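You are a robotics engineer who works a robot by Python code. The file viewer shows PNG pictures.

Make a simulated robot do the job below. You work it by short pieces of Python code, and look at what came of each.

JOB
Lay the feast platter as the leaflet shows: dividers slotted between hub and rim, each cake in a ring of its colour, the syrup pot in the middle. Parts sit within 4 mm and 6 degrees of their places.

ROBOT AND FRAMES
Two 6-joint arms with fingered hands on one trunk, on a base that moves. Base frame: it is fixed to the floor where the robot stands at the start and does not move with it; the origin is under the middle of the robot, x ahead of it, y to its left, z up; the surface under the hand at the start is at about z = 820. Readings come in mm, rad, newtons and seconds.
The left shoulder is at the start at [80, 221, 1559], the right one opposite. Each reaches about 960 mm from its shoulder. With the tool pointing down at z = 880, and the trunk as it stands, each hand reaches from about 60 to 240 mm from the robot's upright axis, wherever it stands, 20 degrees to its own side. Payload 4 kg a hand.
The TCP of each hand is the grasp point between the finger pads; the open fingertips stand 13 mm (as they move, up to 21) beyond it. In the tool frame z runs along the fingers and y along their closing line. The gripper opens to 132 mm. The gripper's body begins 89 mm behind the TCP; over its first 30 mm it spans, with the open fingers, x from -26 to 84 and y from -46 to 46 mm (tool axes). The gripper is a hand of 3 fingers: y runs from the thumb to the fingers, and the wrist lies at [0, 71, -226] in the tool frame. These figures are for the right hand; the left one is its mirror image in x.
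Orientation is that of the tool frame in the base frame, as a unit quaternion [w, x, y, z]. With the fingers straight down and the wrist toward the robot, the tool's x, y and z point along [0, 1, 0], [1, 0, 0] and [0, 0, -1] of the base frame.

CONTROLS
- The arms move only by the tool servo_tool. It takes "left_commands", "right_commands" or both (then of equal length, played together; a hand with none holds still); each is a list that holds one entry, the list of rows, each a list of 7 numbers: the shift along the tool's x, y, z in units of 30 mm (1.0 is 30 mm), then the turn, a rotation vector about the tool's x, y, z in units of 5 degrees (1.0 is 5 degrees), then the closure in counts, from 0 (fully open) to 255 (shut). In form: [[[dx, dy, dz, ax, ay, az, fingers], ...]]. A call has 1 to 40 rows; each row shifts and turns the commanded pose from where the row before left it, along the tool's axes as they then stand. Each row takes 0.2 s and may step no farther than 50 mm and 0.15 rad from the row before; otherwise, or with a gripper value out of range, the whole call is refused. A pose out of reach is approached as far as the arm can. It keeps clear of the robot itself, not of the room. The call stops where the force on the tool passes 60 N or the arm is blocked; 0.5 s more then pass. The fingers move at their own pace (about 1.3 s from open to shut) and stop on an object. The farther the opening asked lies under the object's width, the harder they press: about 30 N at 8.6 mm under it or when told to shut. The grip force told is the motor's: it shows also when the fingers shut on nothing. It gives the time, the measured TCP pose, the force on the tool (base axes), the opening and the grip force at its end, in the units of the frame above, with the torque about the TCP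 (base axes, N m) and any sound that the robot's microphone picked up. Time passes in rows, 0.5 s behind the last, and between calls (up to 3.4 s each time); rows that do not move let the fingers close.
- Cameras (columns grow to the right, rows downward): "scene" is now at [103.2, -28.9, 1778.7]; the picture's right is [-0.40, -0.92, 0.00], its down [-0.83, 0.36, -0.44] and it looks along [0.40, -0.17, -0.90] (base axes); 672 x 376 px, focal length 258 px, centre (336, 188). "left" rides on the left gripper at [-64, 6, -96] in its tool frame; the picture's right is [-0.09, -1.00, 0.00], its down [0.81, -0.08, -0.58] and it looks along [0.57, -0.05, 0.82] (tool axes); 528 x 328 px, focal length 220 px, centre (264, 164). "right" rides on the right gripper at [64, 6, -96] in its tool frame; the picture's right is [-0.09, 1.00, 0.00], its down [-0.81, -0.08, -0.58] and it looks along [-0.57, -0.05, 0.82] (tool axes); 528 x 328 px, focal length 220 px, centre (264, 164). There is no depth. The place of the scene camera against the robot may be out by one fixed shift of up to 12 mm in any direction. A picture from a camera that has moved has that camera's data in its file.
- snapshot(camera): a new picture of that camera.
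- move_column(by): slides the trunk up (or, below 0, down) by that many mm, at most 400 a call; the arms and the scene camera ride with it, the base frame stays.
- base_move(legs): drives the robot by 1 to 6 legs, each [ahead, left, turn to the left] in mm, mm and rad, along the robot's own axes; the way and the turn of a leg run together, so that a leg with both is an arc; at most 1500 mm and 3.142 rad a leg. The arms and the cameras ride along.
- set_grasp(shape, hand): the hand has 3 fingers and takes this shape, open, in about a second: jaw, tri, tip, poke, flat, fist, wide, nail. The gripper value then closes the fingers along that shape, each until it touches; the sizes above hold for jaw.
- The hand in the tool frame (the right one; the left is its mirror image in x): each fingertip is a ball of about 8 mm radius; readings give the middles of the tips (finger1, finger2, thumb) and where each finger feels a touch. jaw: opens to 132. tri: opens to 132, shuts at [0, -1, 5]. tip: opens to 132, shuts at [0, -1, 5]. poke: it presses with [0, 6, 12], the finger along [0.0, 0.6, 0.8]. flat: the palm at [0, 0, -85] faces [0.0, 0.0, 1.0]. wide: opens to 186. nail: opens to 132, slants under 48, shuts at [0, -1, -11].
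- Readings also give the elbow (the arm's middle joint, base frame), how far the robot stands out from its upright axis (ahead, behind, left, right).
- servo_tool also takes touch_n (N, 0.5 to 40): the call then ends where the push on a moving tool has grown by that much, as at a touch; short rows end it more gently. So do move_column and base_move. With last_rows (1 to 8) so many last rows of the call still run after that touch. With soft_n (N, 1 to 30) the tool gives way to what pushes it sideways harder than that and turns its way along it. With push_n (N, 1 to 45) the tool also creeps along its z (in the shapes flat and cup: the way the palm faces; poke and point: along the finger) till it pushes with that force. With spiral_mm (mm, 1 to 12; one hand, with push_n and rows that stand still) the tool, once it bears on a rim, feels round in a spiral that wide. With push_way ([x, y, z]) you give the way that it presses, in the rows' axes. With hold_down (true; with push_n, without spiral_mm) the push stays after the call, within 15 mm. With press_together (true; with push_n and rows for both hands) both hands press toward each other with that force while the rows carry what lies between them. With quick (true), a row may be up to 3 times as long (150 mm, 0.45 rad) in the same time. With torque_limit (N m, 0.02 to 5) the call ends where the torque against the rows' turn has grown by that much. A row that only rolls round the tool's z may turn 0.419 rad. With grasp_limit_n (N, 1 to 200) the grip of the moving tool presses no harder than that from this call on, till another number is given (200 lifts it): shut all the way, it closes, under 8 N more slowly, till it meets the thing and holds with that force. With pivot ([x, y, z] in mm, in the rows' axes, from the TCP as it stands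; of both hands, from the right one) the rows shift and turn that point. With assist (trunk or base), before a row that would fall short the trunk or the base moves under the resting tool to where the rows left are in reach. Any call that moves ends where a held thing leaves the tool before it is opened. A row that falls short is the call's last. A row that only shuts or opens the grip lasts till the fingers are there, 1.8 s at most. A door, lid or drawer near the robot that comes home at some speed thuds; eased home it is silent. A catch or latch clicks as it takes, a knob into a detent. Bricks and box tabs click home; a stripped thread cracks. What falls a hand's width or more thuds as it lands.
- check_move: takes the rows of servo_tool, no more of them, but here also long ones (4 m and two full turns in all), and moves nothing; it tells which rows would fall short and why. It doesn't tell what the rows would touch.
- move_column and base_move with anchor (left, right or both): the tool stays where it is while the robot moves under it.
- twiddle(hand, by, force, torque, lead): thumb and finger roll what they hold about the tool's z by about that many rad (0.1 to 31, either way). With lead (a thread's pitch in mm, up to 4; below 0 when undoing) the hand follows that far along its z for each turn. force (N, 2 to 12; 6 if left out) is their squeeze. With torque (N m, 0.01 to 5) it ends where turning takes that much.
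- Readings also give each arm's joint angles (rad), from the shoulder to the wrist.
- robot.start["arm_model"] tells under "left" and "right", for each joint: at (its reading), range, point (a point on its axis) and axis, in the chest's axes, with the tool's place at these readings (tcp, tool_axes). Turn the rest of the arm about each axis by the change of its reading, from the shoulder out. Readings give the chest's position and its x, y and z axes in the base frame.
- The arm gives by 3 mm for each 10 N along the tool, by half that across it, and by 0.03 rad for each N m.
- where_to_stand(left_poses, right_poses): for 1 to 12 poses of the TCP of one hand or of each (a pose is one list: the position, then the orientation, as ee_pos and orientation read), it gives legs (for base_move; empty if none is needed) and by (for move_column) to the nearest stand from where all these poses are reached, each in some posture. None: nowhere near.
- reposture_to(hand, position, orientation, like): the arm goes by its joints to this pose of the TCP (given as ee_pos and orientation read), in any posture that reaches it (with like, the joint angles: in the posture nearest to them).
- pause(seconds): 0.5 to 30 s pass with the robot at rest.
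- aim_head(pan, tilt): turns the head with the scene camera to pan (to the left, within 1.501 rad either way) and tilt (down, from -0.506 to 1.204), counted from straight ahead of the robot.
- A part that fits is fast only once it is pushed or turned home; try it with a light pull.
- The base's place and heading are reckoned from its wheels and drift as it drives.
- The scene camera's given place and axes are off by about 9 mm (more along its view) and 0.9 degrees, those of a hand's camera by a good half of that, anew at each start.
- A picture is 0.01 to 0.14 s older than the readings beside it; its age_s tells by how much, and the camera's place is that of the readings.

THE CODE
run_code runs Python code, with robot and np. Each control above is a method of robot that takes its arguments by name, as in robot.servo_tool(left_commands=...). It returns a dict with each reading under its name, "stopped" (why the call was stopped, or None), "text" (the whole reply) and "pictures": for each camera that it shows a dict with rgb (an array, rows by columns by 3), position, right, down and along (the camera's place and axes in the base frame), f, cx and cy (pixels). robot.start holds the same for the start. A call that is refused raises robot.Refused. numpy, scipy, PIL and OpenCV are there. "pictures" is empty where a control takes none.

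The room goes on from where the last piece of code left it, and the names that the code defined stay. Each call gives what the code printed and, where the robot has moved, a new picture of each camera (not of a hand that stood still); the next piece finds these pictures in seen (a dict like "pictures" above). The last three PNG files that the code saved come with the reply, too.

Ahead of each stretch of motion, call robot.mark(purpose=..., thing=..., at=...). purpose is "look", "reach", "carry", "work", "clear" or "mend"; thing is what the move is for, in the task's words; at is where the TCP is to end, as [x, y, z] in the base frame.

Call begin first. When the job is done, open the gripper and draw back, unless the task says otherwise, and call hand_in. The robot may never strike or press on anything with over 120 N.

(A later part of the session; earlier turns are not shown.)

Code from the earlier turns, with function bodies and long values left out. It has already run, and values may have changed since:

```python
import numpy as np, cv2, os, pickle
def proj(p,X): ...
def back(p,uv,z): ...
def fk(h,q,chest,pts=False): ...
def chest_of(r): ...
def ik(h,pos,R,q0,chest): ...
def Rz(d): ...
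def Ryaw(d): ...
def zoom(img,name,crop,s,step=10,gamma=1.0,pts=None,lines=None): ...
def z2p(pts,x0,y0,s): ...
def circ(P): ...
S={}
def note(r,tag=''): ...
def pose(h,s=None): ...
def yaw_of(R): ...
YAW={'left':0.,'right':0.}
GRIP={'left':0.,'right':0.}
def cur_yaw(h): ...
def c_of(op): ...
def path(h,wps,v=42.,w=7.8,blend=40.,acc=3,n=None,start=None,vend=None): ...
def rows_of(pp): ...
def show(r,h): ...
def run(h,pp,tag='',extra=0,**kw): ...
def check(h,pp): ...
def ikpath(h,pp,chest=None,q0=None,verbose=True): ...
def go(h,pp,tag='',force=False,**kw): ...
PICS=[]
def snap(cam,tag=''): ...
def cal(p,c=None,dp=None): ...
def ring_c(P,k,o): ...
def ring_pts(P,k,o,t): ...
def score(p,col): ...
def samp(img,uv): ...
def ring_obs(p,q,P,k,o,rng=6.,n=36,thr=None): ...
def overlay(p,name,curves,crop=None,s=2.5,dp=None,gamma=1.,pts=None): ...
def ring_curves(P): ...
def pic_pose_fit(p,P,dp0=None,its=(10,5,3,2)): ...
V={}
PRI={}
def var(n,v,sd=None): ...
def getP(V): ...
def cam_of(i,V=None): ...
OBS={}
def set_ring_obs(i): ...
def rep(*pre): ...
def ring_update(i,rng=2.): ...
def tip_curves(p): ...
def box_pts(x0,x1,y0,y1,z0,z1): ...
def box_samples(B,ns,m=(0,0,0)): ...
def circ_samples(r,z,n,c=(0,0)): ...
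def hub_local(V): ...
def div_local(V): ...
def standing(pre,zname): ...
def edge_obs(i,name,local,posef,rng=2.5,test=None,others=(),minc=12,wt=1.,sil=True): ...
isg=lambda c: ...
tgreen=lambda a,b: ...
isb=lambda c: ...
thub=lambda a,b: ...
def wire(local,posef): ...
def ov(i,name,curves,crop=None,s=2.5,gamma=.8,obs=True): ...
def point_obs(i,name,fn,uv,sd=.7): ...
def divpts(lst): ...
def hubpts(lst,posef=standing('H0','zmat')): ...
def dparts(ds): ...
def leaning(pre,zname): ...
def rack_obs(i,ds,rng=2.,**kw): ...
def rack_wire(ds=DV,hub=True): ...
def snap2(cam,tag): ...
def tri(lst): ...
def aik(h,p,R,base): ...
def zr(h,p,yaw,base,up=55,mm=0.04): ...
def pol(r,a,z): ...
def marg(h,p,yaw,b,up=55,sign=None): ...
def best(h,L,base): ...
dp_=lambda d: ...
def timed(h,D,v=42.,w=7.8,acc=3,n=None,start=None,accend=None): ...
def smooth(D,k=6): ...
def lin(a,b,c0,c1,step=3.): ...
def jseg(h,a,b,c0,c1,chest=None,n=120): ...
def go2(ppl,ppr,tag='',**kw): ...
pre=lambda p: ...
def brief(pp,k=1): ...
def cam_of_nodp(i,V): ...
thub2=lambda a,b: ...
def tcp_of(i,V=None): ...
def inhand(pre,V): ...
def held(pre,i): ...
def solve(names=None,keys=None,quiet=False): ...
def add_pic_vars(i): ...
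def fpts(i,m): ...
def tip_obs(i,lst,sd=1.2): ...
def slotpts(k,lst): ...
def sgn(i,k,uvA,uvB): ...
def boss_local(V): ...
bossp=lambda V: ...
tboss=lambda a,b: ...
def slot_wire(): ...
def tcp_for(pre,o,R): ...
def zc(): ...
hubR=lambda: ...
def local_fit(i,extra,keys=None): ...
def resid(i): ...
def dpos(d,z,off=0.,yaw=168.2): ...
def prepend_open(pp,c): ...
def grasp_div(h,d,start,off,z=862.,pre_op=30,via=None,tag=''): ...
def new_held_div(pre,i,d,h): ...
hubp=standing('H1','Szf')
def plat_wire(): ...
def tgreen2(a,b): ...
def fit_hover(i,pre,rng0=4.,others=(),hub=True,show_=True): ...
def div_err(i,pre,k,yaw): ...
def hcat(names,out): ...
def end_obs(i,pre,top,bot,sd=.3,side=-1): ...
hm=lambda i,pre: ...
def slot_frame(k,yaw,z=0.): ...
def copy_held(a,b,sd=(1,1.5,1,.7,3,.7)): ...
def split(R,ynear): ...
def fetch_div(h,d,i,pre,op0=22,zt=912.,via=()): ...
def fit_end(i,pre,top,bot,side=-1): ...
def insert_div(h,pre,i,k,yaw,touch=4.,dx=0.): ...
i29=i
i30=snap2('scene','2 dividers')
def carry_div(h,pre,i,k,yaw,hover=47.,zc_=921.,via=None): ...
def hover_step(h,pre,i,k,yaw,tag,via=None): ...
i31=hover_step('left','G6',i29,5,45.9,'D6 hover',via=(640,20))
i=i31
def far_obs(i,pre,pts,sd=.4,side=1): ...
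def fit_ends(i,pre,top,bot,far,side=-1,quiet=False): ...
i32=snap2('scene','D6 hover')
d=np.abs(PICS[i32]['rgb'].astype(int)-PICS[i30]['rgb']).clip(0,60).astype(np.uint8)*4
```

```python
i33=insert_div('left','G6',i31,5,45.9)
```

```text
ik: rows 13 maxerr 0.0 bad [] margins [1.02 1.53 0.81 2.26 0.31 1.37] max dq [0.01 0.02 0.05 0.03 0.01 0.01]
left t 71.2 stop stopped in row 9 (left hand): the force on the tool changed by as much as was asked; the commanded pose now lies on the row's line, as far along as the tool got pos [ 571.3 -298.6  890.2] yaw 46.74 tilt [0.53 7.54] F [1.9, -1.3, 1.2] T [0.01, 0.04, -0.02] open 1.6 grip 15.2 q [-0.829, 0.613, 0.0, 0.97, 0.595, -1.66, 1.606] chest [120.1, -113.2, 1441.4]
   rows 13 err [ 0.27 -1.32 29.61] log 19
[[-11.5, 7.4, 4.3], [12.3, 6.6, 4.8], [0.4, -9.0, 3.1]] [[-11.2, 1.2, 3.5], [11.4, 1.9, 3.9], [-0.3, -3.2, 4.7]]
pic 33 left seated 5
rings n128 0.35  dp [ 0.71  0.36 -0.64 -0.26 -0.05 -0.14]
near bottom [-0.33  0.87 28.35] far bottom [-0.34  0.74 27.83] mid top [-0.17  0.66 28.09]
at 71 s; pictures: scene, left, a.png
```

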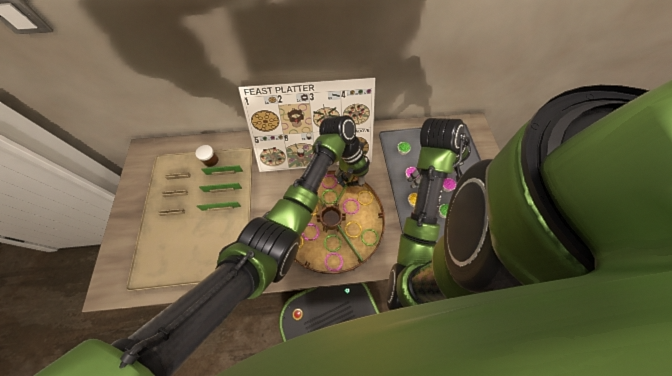

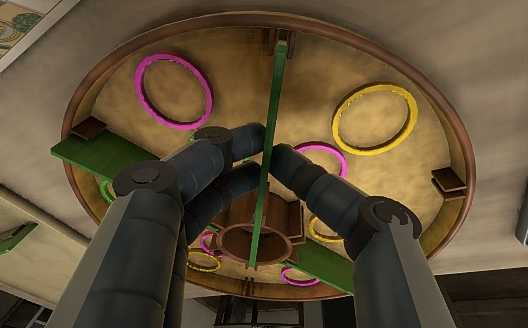

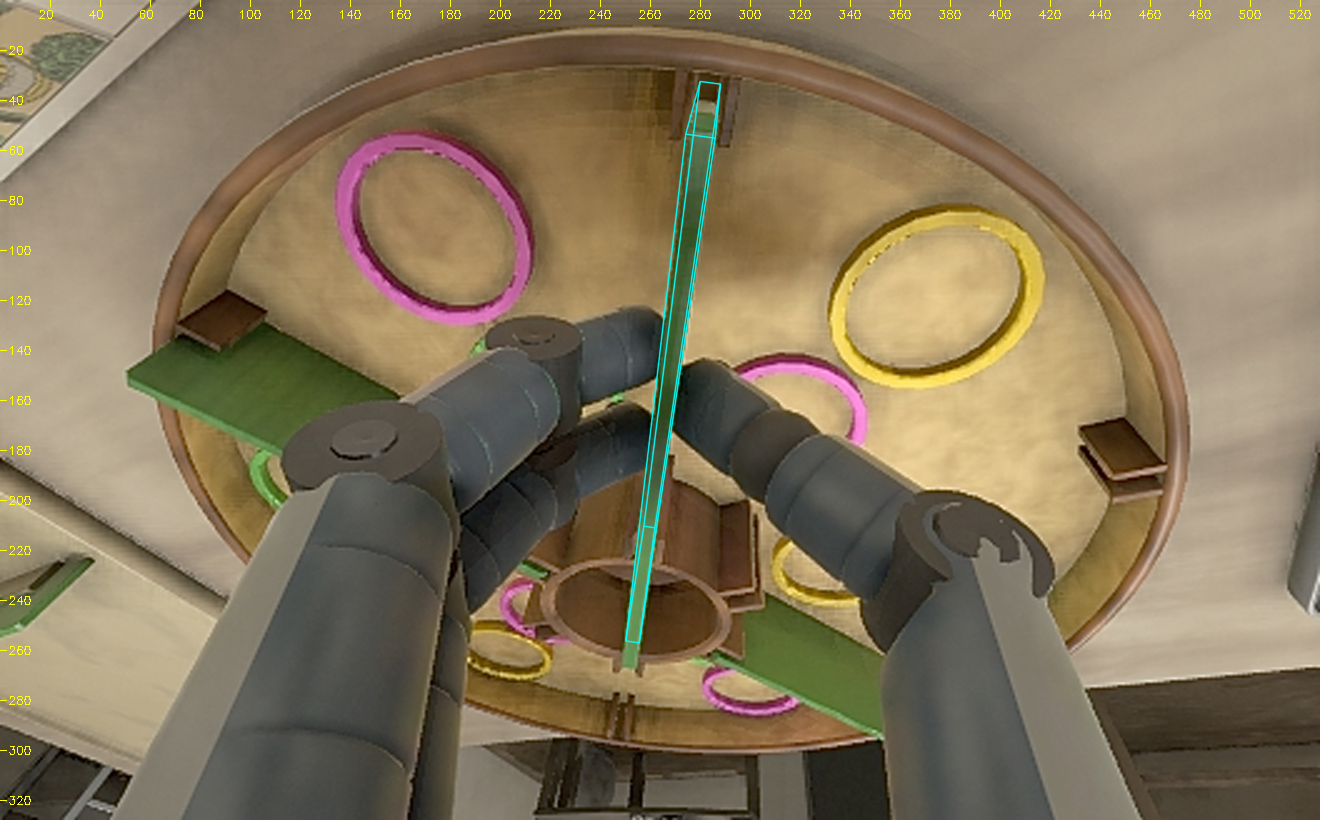

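```python
i=i33
zoom(PICS[i]['rgb'],'b.png',(260,20,310,70),16,step=5,gamma=.6); zoom(PICS[i]['rgb'],'c.png',(225,175,295,280),9,step=5,gamma=.6)
ov(i,'a.png',wire(hub_local,hubp),(195,170,315,290),8,gamma=.6,obs=False)
```

```text
at 71 s; pictures: b.png, c.png, a.png
```

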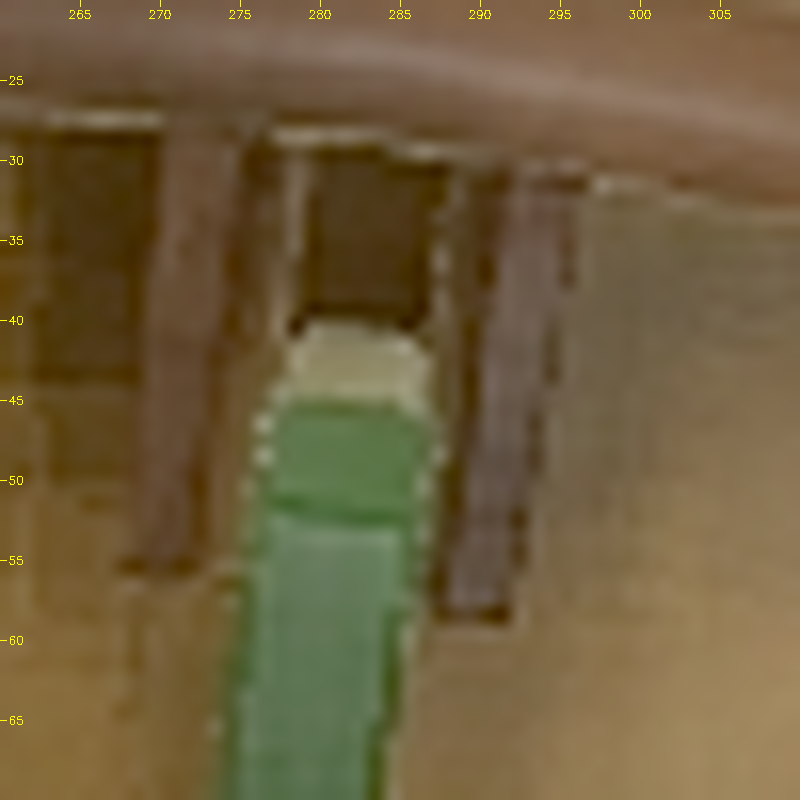

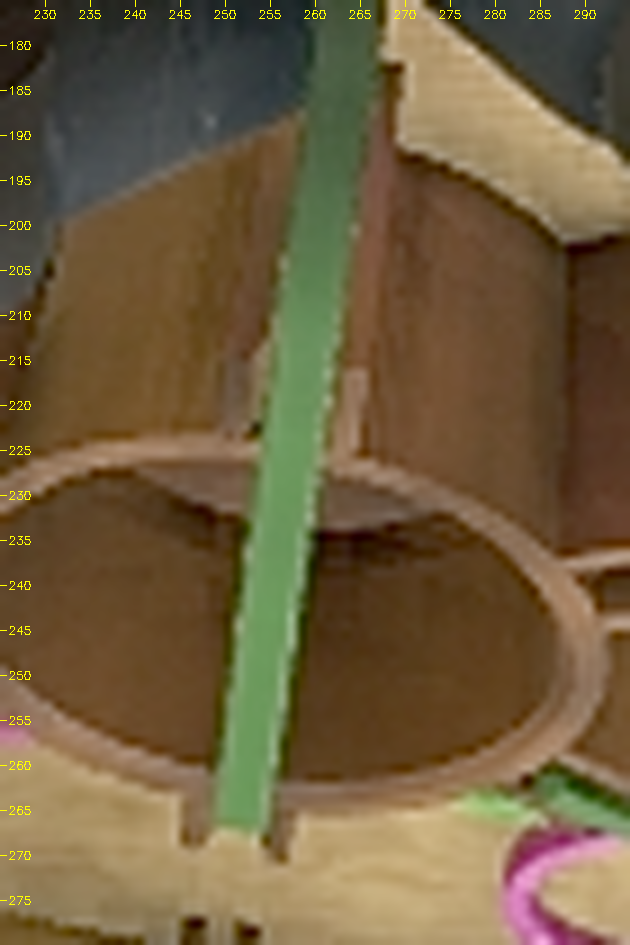

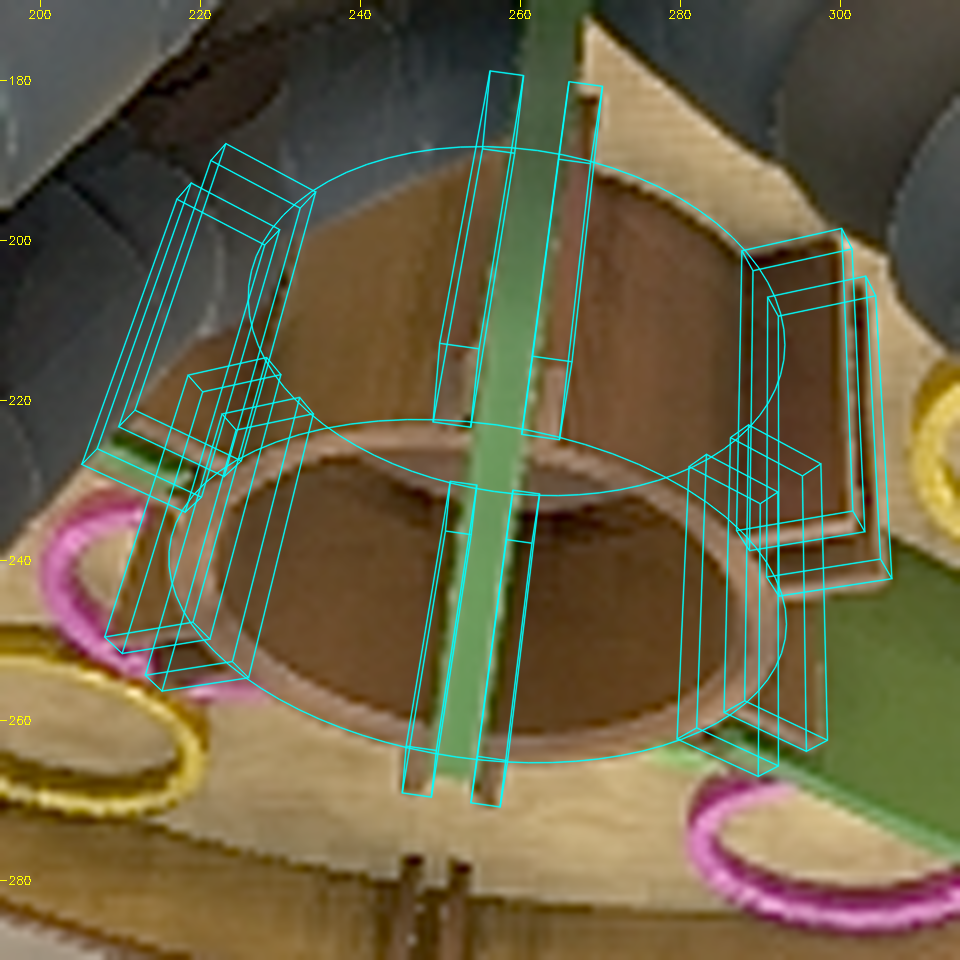

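```python
for k,v in zip(('x','y','z','a','rx','ry'),(15,-3.5,31,-.3,5.5,2)): var('G6b'+k,v,5)
fit_ends(i,'G6b',[(276.5,44.6),(287.0,45.7)],[(278.8,39.9),(286.6,40.8)],[(248.8,266.6),(254.8,267.3)]); div_err(i,'G6b',5,45.9)
for k in('x','y','a'): var('H2'+k,V['H1'+k],2)
hubp2=standing('H2','Szf')
thub3=lambda a,b: (a[0]-a[1])/(a.sum()+20)>.07 and (b[0]-b[1])/(b.sum()+20)<.07 and b.sum()>a.sum()
for j,pre in((31,'G6'),(33,'G6b')):
    for k in('x','y','a'): V['H2'+k]=V['H1'+k]
    for rng in(2.5,1.8):
        n=edge_obs(j,'hub2',hub_local,hubp2,rng,thub3,others=hm(j,pre)); solve(['H2x','H2y','H2a'],[(j,'hub2')],quiet=True)
    print(j,n,V['H2x']-V['Pcx'],V['H2y']-V['Pcy'],V['H2a']-V['Pth']-30)
    OBS.pop((j,'hub2'))
    q=cam_of(j)
    pts={31:[(275,34.0),(290,35.6),(297,36.7)],33:[(266,26.8),(280,27.9),(286,28.8),(300,31.0)]}[j]
    print('lip radius',np.hypot(*(back(q,np.array(pts),V['Szf']+23)-zc())[:,:2].T))
```

```text
rings n128 0.35 | end n8 0.10 | far n4 0.13  dp [ 0.71  0.36 -0.64 -0.26 -0.05 -0.14]
G6bx=14.48(0.24) G6by=-3.46(0.30) G6bz=31.59(0.46) G6ba=-1.20(0.15) G6brx=5.53(0.42) G6bry=2.53(0.34)
near bottom [ 3.74  0.62 21.67] far bottom [ 2.69  0.67 38.4 ] mid top [-1.96  0.78 29.71]
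31 9 0.17685182581953995 -1.4864774019635831 1.8968874897513572
lip radius [173.78 173.62 173.53]
33 7 -0.1931414492261183 0.5689595797815059 0.7893078902284287
lip radius [173.53 173.64 173.6  173.65]
at 71 s; pictures: none, as the robot has not moved
```

```python
a=tcp_of(i); o,R,_=slot_frame(5,45.9)
m=(a[0]-1.5*R[:,0]+[0,0,1.],a[1]); b=tcp_for('G6b',o+[0,0,37.5],R)
pp=timed('left',smooth(lin(a,m,255,255,.2)+lin(m,b,255,255,.3)[1:],2),v=5,w=2.5,acc=1.5,accend=2); ikpath('left',pp); brief(pp)
robot.mark(purpose='mend',thing='divider',at=list(map(float,b[0])))
r=go('left',pp,'level D6'); print(S['left_fingertips'],r.get('left_touch'))
def plat_pic(h,tag,rng0=5):
    i=snap2(h,tag); add_pic_vars(i)
    for k_ in range(6): PRI['p%d_%d'%(i,k_)]=(0,1. if k_<3 else .15)
    for rng in(rng0,3,2): ring_update(i,rng); local_fit(i,[])
    resid(i); return i
i=i34=plat_pic('left','D6 levelled'); div_err(i,'G6b',5,45.9)
zoom(PICS[i]['rgb'],'b.png',(260,20,310,70),16,step=5,gamma=.6); zoom(PICS[i]['rgb'],'c.png',(225,195,295,280),11,step=5,gamma=.6)
```

```text
ik: rows 4 maxerr 0.0 bad [] margins [1.04 1.57 0.97 2.26 0.34 1.4 ] max dq [0.   0.04 0.08 0.   0.01 0.01]
[(572, -299, 893, 47, 7), (571, -298, 896, 47, 6), (571, -297, 899, 47, 6), (571, -297, 900, 47, 6)]
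left t 72.4 stop None pos [ 571.2 -298.2  900.4] yaw 47.14 tilt [5.38 2.44] F [-0.7, -0.6, -0.9] T [0.01, 0.03, 0.03] open 1.6 grip 14.9 q [-0.824, 0.508, 0.0, 1.173, 0.606, -1.641, 1.588] chest [119.8, -112.9, 1441.4]
   rows 4 err [ 0.51 -1.3   0.32] log 20
[[-12.0, 6.7, 3.5], [12.2, 6.7, 5.3], [0.4, -9.0, 3.1]] [[-11.2, 0.6, 4.2], [12.0, 1.8, 3.1], [-0.2, -3.6, 4.6]]
pic 34 left D6 levelled
rings n162 0.39  dp [ 0.51 -0.28  0.67 -0.06 -0.06 -0.11]
near bottom [ 0.67  0.46 37.11] far bottom [ 0.67  0.51 37.36] mid top [ 0.59  0.44 37.24]
at 72 s; pictures: scene, left, b.png, c.png
```

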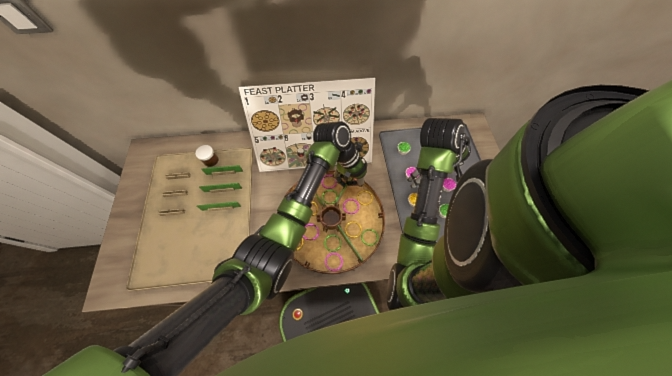

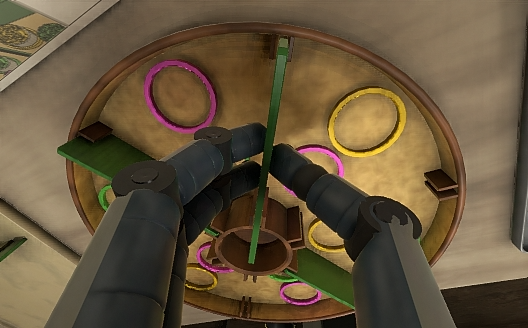

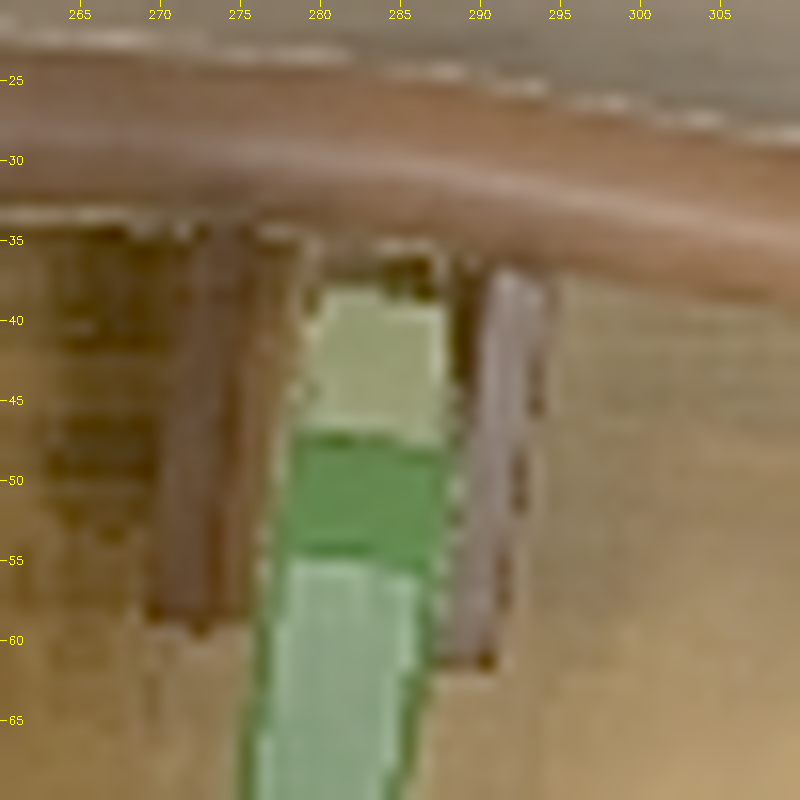

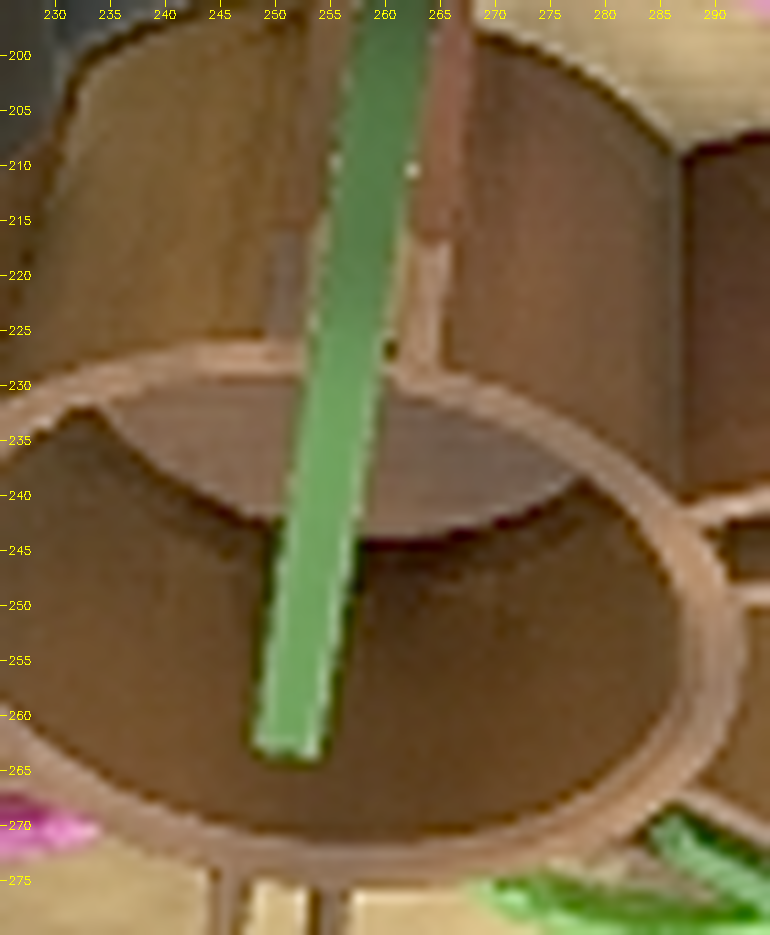

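```python
for k in('x','y','z','a','rx','ry'): var('G6c'+k,V['G6b'+k],5)
fit_ends(i,'G6c',[(277.7,46.6),(288.3,47.7)],[(280.2,37.7),(288.0,38.5)],[(248.0,263.5),(254.0,264.2)]); div_err(i,'G6c',5,45.9)
q=cam_of(i); print('lip radius',np.hypot(*(back(q,np.array([(266,32.9),(278,34.0),(286,34.9),(298,36.6)]),V['Szf']+23)-zc())[:,:2].T))
ov(i,'a.png',wire(hub_local,hubp)+wire(div_local,held('G6c',i)),(195,170,315,290),8,gamma=.6,obs=False)
```

```text
rings n162 0.39 | end n8 0.30 | far n4 0.17  dp [ 0.51 -0.28  0.67 -0.06 -0.06 -0.11]
G6cx=13.12(0.24) G6cy=-3.28(0.29) G6cz=31.30(0.46) G6ca=-1.56(0.15) G6crx=5.56(0.41) G6cry=0.10(0.32)
near bottom [-0.61  0.99 40.3 ] far bottom [-0.74 -0.36 34.9 ] mid top [ 1.    0.28 37.57]
lip radius [173.46 173.45 173.52 173.66]
at 72 s; pictures: a.png
```

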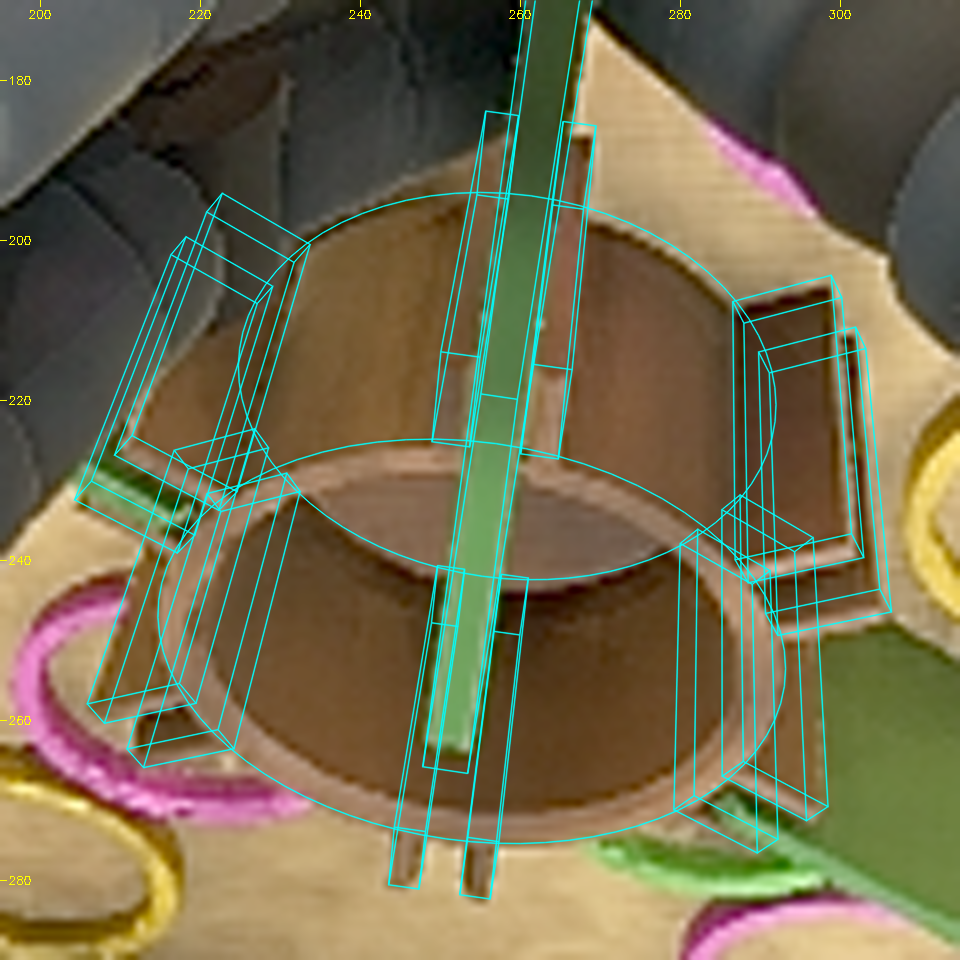

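```python
def insert_div(h,pre,i,k,yaw,touch=4.,dx=0.,zl=None,hold=0,zend=-1.5):
    a=tcp_of(i); o,R,_=slot_frame(k,yaw); o=o+dx*R[:,0]; h0=held(pre,i)(V)[0][2]-o[2]
    b=tcp_for(pre,o+[0,0,zl if zl is not None else max(44.5,h0-1)],R); c=tcp_for(pre,o+[0,0,zend],R)
    pp1=timed(h,lin(a,b,255,255),v=4,w=3,acc=1,accend=1); pp2=timed(h,lin(b,c,255,255),v=5,acc=2,accend=2)
    pp=(pp1[0],pp1[1]+pp2[1]); ikpath(h,pp)
    robot.mark(purpose='carry',thing='divider',at=list(map(float,c[0]+[0,0,1.5])))
    r=go(h,pp,'insert %d'%k,touch_n=touch); print(S[h+'_fingertips'],r.get(h+'_touch'))
    i=plat_pic(h,'seated %d'%k); div_err(i,pre,k,yaw); ov(i,'a.png',wire(div_local,held(pre,i)),obs=False,gamma=.65)
    return i
V['G6ca']=-1.1
i35=insert_div('left','G6c',i34,5,45.9,zl=33.5)
```

```text
ik: rows 11 maxerr 0.0 bad [] margins [1.04 1.62 0.96 2.26 0.36 1.41] max dq [0.   0.02 0.03 0.   0.01 0.01]
left t 75.3 stop stopped in row 11 (left hand): the force on the tool changed by as much as was asked; the commanded pose now lies on the row's line, as far along as the tool got pos [ 571.2 -297.8  864.5] yaw 47.04 tilt [3.65 3.97] F [-0.3, 1.1, 1.2] T [0.0, -0.02, 0.0] open 1.4 grip 15.1 q [-0.824, 0.552, 0.0, 0.997, 0.602, -1.566, 1.536] chest [120.3, -113.2, 1441.3]
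   rows 11 err [ 0.61 -0.81  4.31] log 21
[[-12.0, 6.7, 3.5], [12.2, 6.7, 5.3], [-0.1, -8.6, 4.9]] [[-11.5, 1.8, 4.3], [12.6, 2.2, 3.9], [-0.8, -3.3, 4.2]]
pic 35 left seated 5
rings n112 0.45  dp [-0.15  0.22  1.27 -0.18 -0.04 -0.17]
near bottom [-0.66  0.45  2.18] far bottom [-0.67  0.16  2.25] mid top [-0.69  0.24  2.21]
at 75 s; pictures: scene, left, a.png
```

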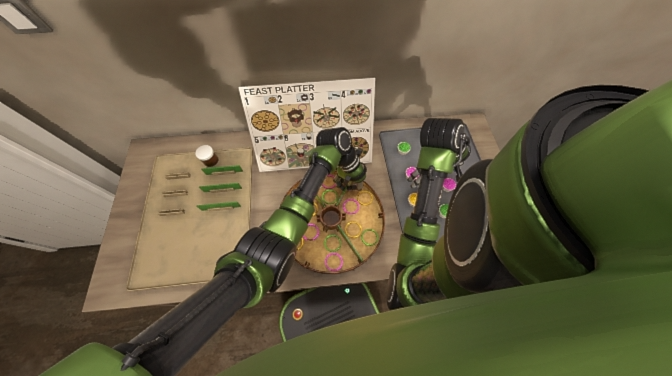

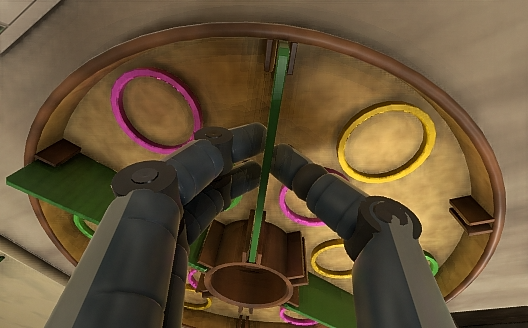

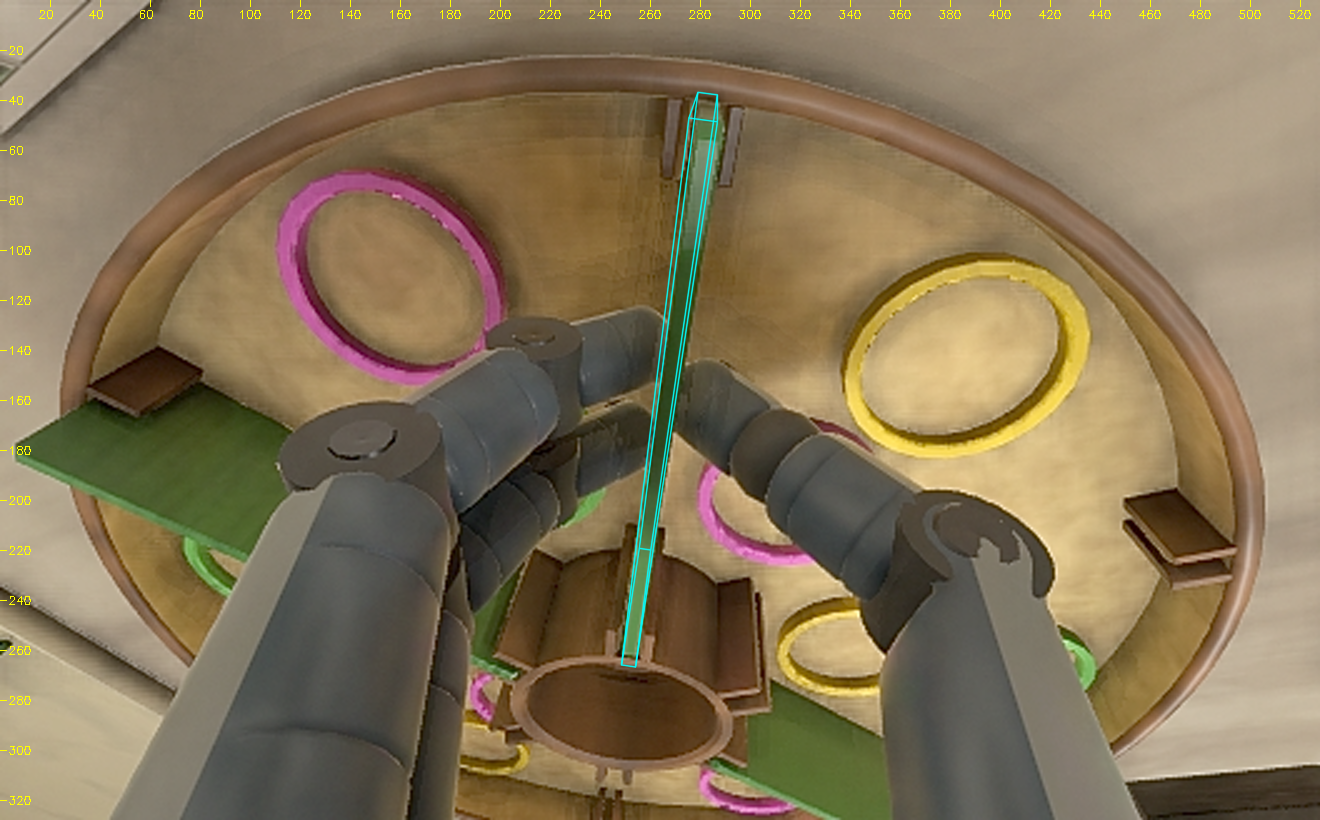

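```python
for k,v,s in(('r',26,5),('rl',28,5),('h',62,8),('hl',10,5)): var('pot_'+k,v,s)
var('T0x',843,20); var('T0y',147,20); var('T0a',0,.01)
_pc={}
def pot_local(V):
    r,rl,h,hl=[V['pot_'+k] for k in('r','rl','h','hl')]
    a,ta=circ_samples(r,0,48); b,_=circ_samples(r,h-hl,48); c,_=circ_samples(rl,h-hl,48); d,_=circ_samples(rl,h,48)
    return [np.r_[b,a],np.r_[d,c]],np.r_[a,c,d],np.r_[ta,ta,ta]
potp=standing('T0','zmat')
for j,nm,crop in((5,'t1.png',(155,270,225,328)),(20,'t2.png',(420,190,510,300)),(29,'t3.png',(270,225,370,328)),(3,'t4.png',(470,140,528,210))):
    ov(j,nm,wire(pot_local,potp),crop,5,obs=False)
hcat(['t1.png','t2.png','t3.png','t4.png'],'a.png')
```

```text
at 75 s; pictures: a.png
```

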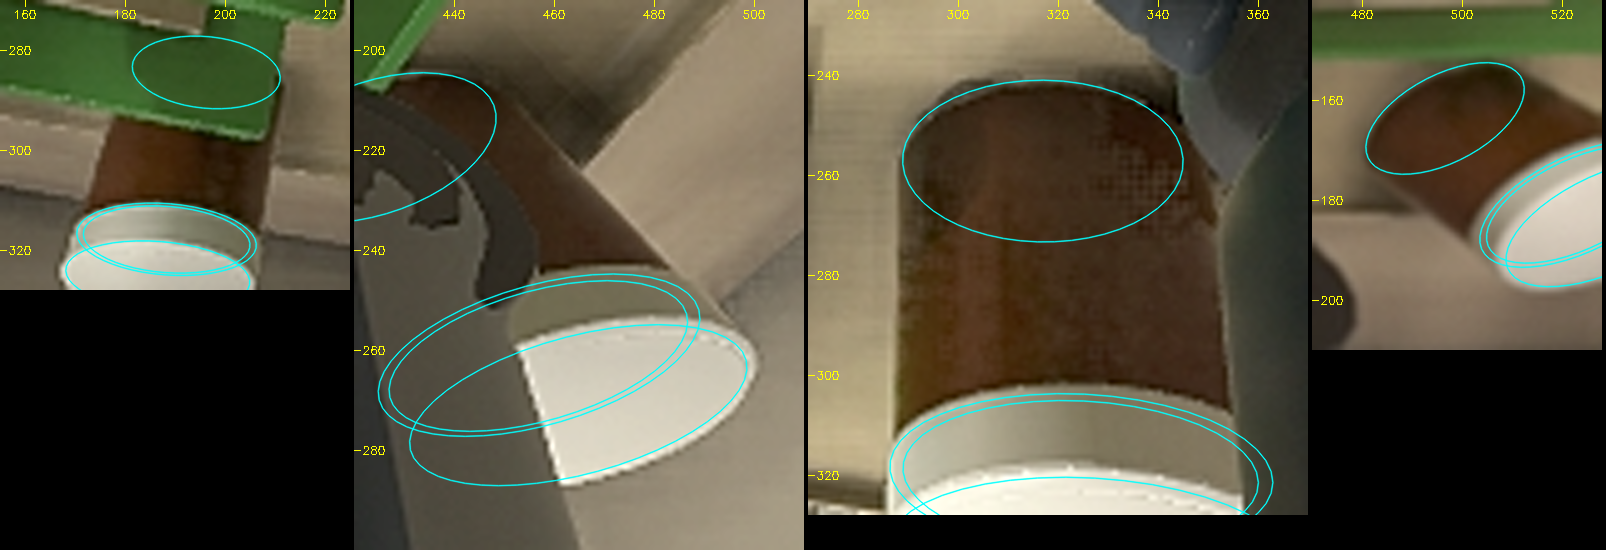

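```python
for k,v in zip(('x','y','z','a','rx','ry'),(9.0,-3.0,32.8,0,5.0,0.)): var('GN'+k,v,1)
def fetch_div(h,d,i,pre,op0=22,op1=26,zt=912.,via=()):
    a=tcp_of(i); o,Rd=standing('D%d'%d,'zmat')(V)
    for fl in(0,180):
        Pt,Rt=tcp_for(pre,o,Rd@Rz(fl))
        if abs((yaw_of(Rt)-168+180)%360-180)<90: break
    yw,tl=split(Rt,168); y0,t0=split(a[1],YAW[h]); GRIP[h]=c_of(op0)
    pp=path(h,[(np.r_[a[0][:2],zt],y0,c_of(op0),t0),*via,(np.r_[Pt[:2],zt],yw,c_of(op1),tl),(Pt,yw,c_of(op1),tl)],start=a,blend=[22]+[60]*len(via)+[20],acc=4.5)
    pp=prepend_open(pp,c_of(op0)); pp[1].append(pp[1][-1]); pp[1].append((*pp[1][-1][:2],255,yw)); ikpath(h,pp); brief(pp,2)
    return pp,Pt
pp,Pt=fetch_div('left',3,i35,'GN',op1=24)
robot.mark(purpose='reach',thing='divider',at=list(map(float,Pt)))
r=go('left',pp,'D3 gripped',grasp_limit_n=18); print(S['left_fingertips'],r.get('left_touch'))
i=snap2('left','D3 gripped'); i36=i; i37=snap2('scene','3 dividers'); add_pic_vars(i)
ov(i,'a.png',rack_wire([1,2,3],hub=False)+wire(pot_local,potp)); zoom(PICS[i]['rgb'],'t1.png',(255,10,305,60),13,step=5,gamma=.6); zoom(PICS[i]['rgb'],'t2.png',(235,235,280,285),13,step=5,gamma=.6); hcat(['t1.png','t2.png'],'b.png'); zoom(PICS[i37]['rgb'],'c.png',(270,160,400,285),7)
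```

```text
ik: rows 25 maxerr 0.0 bad [] margins [1.04 1.49 0.96 2.25 0.33 0.12] max dq [0.05 0.04 0.09 0.06 0.07 0.1 ]
[(571, -298, 864, 47, 5), (571, -298, 891, 47, 5), (588, -264, 912, 57, 5), (613, -214, 912, 72, 4), (638, -163, 912, 86, 3), (664, -113, 912, 101, 3), (689, -62, 912, 116, 3), (715, -11, 912, 131, 3), (740, 39, 912, 146, 4), (765, 90, 912, 161, 5), (778, 115, 885, 168, 5), (778, 115, 861, 168, 5), (778, 115, 861, 168, 5)]
left t 83.0 stop None pos [776.  116.  861.4] yaw 168.47 tilt [-5.    1.24] F [0.5, 0.3, -0.6] T [-0.02, -0.01, -0.03] open 1.8 grip 18.2 q [-0.084, 0.478, 0.0, 1.11, 0.145, -0.993, 2.878] chest [122.1, -111.4, 1441.3]
   rows 25 err [-2.18  0.97  0.23] log 22
[[-12.1, 5.3, 4.0], [12.0, 5.1, 5.3], [-0.1, -10.1, 2.7]] [[-10.7, 0.1, 4.1], [11.9, 0.6, 4.1], [0.3, -4.3, 4.0]]
pic 36 left D3 gripped
pic 37 scene 3 dividers
at 83 s; pictures: scene, left, a.png, b.png, c.png
```

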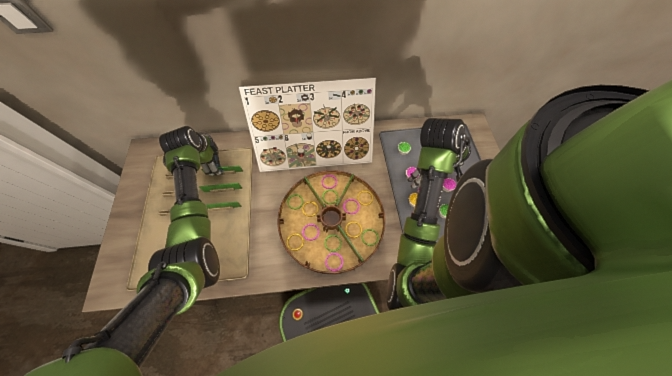

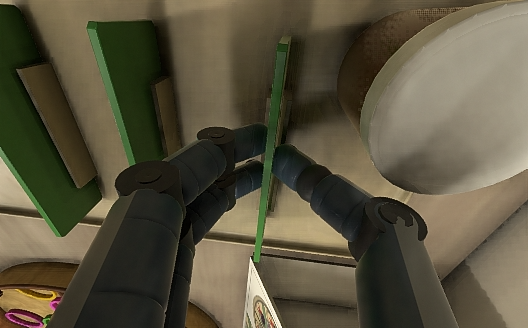

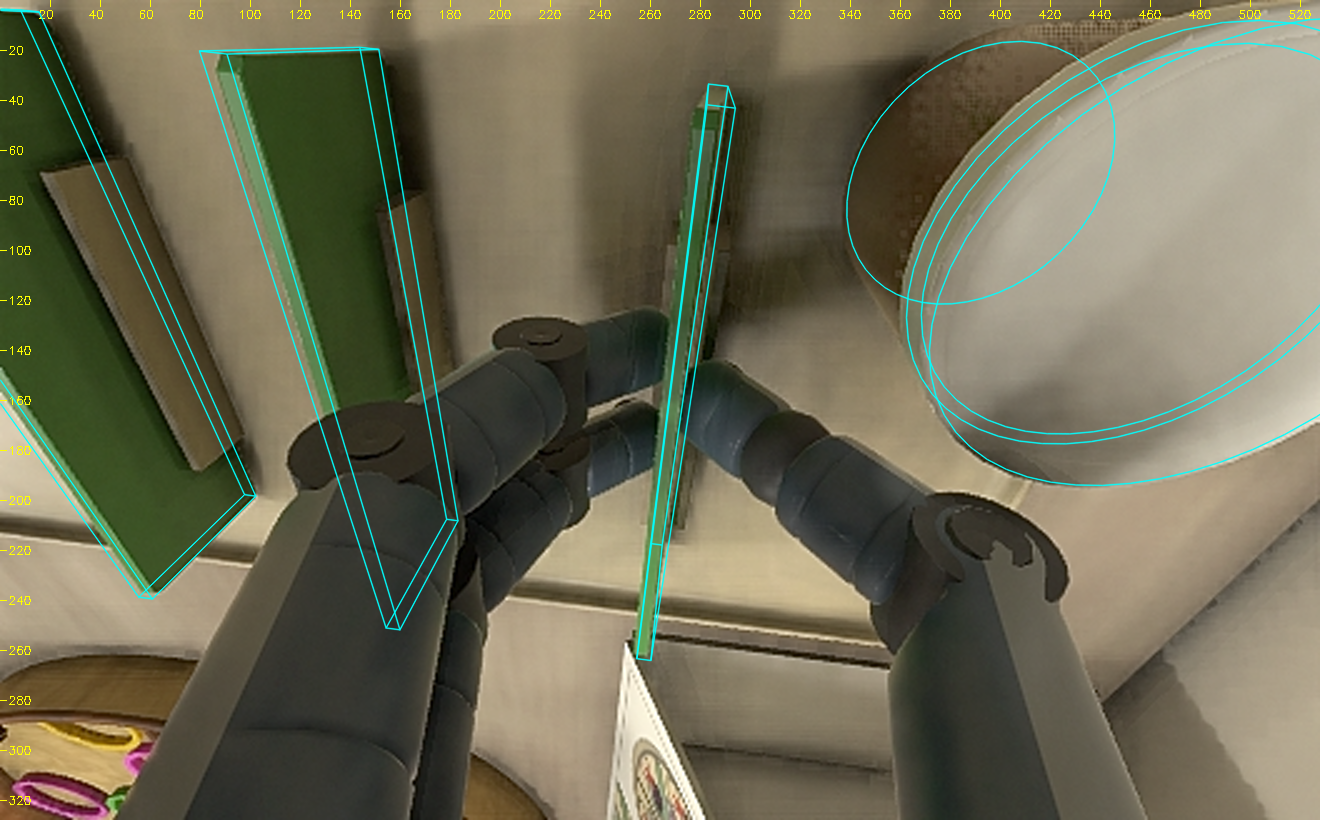

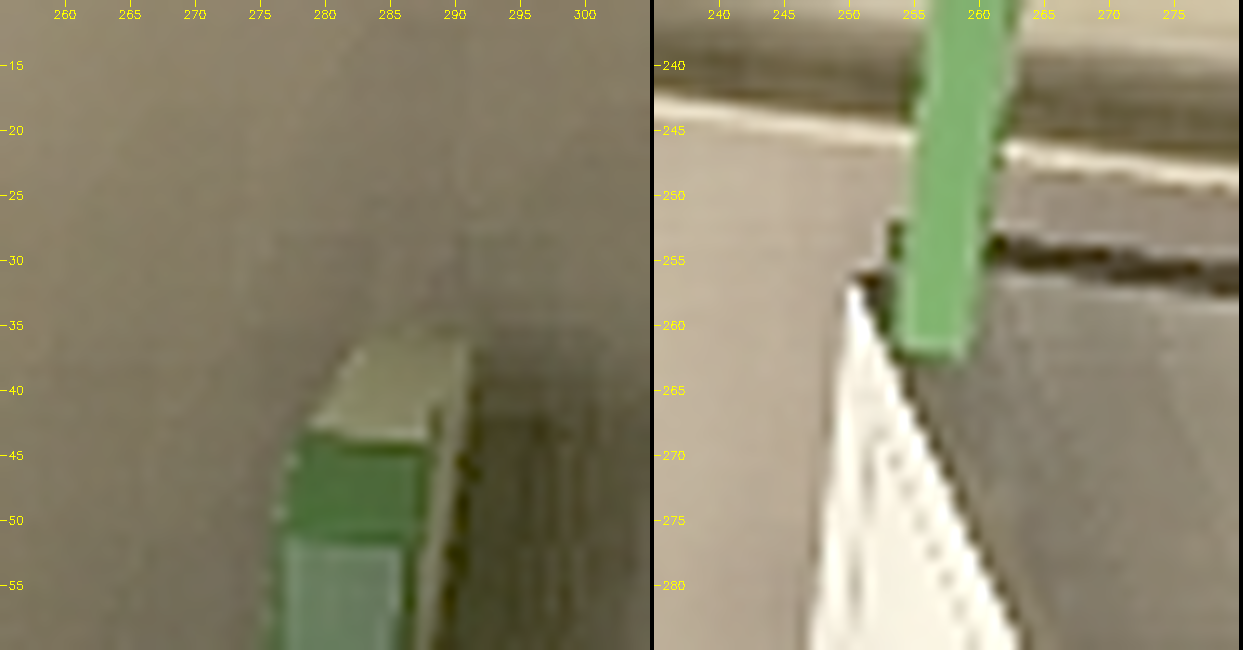

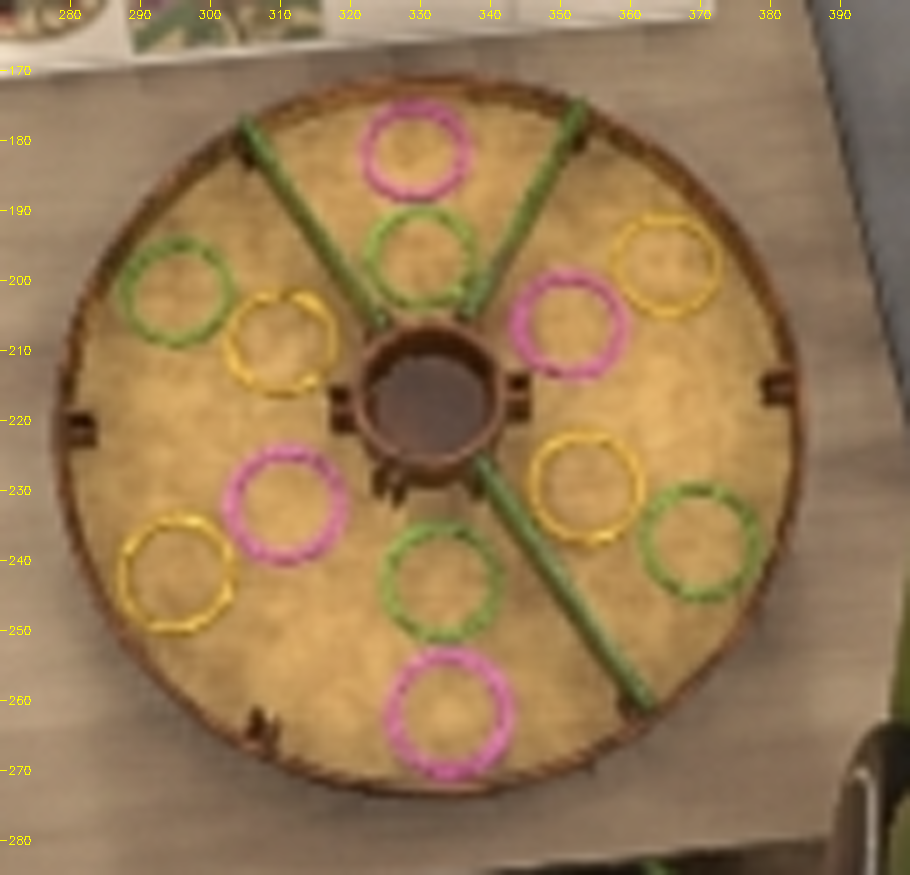

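```python
for k,v in zip(('x','y','z','a','rx','ry'),(12,-6,32,0,7,0.)): var('G3'+k,v,5)
i=i36
for k_ in range(6): PRI['p%d_%d'%(i,k_)]=(0,1.5 if k_<3 else .15)
for rng in(5,3,2): rack_obs(i,[1,2],rng); local_fit(i,[])
fit_ends(i,'G3',[(277.8,42.8),(288.4,44.0)],[(283.4,34.8),(291.2,35.6)],[(253.4,262.1),(259.4,262.8)])
o,R=held('G3',i)(V); print(o,V['D3x'],V['D3y'],V['zmat'])
def carry_div(h,pre,i,k,yaw,hover=47.,zc_=921.,via=None):
    a0=tcp_of(i); o,R,yw=slot_frame(k,yaw,z=hover); Pt,Rt=tcp_for(pre,o,R); yt,tilt=split(Rt,yw); y0,t0=split(a0[1],YAW[h])
    L0=[(a0[0]+[0,0,z],a0[1],255,y0) for z in(3,9,18)]; a=(L0[-1][0],a0[1])
    W=[(np.r_[a[0][:2],zc_+12],y0,255,t0),(np.r_[Pt[:2],zc_+4],yt,255,tilt),(Pt,yt,255,tilt)]; bl=[20,14]
    if via is not None:
        v=np.r_[via,zc_+8]; l1=np.linalg.norm(v-W[0][0]); f=l1/(l1+np.linalg.norm(v-W[1][0]))
        W.insert(1,(v,y0+(yt-y0)*f,255,t0+(tilt-t0)*f)); bl=[20,150,14]
    pp=path(h,W,start=a,blend=bl,acc=3.5)
    return (a0,L0+pp[1]),Pt
def hover_step(h,pre,i,k,yaw,tag,via=None):
    pp,Pt=carry_div(h,pre,i,k,yaw,via=via); ikpath(h,pp); brief(pp,3)
    robot.mark(purpose='carry',thing='divider',at=list(map(float,Pt-[0,0,47])))
    r=go(h,pp,tag); print(S[h+'_fingertips'],r.get(h+'_touch'))
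    i=plat_pic(h,tag); ov(i,'a.png',plat_wire()+wire(div_local,held(pre,i)),obs=False); end_zoom(i,pre); return i
def end_zoom(i,pre):
    sg=-1 if PICS[i]['cam']=='left' else 1; o,R=held(pre,i)(V)
    u=proj(cam_of(i),o+R@[sg*V['div_L']/2,0,20]); x0,y0=int(u[0]//5*5-20),max(0,int(u[1]//5*5-20))
    zoom(PICS[i]['rgb'],'t1.png',(x0,y0,x0+45,y0+50),15,step=5,gamma=.6)
    u=proj(cam_of(i),o+R@[-sg*V['div_L']/2,0,42]); x0,y0=int(u[0]//5*5-20),max(0,int(u[1]//5*5-30))
    zoom(PICS[i]['rgb'],'t2.png',(x0,y0,x0+45,y0+50),15,step=5,gamma=.6); hcat(['t1.png','t2.png'],'b.png')
i38=hover_step('left','G3',i36,2,45.9,'D3 hover')
```

```text
D1 n28 0.11 | D2 n29 0.32 | end n8 0.15 | far n4 0.24  dp [-0.49  0.82  1.67 -0.01 -0.18  0.12]
G3x=11.80(0.23) G3y=-6.72(0.30) G3z=31.47(0.46) G3a=0.11(0.15) G3rx=7.93(0.41) G3ry=-0.23(0.32)
[777.08 106.69 831.09] 776.4375005469406 106.20029716422158 828.2381998413033
ik: rows 23 maxerr 0.0 bad [] margins [1.05 1.12 0.58 2.25 0.09 0.1 ] max dq [0.08 0.06 0.11 0.07 0.08 0.11]
[(775, 119, 866, 168, 5), (775, 119, 893, 168, 5), (737, 90, 932, 155, 4), (671, 40, 931, 132, 3), (604, -11, 929, 109, 3), (538, -61, 928, 86, 5), (472, -111, 926, 63, 7), (422, -148, 919, 46, 8)]
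left t 88.1 stop None pos [ 420.4 -150.5  909.9] yaw 45.61 tilt [5.35 5.84] F [-0.8, 0.9, 0.2] T [-0.04, -0.05, 0.0] open 1.8 grip 17.8 q [-0.822, -0.028, 0.0, 1.939, 0.592, -1.888, 1.712] chest [120.2, -112.2, 1440.2]
   rows 23 err [-0.29 -0.9   0.66] log 23
[[-12.1, 5.3, 5.2], [12.3, 4.2, 4.7], [-0.1, -10.1, 2.7]] [[-12.1, -0.4, 3.9], [11.3, -1.0, 3.6], [-0.2, -3.6, 3.6]]
pic 38 left D3 hover
rings n112 0.19  dp [ 0.14  0.05 -0.27  0.06 -0.06 -0.18]
at 88 s; pictures: scene, left, a.png, b.png
```

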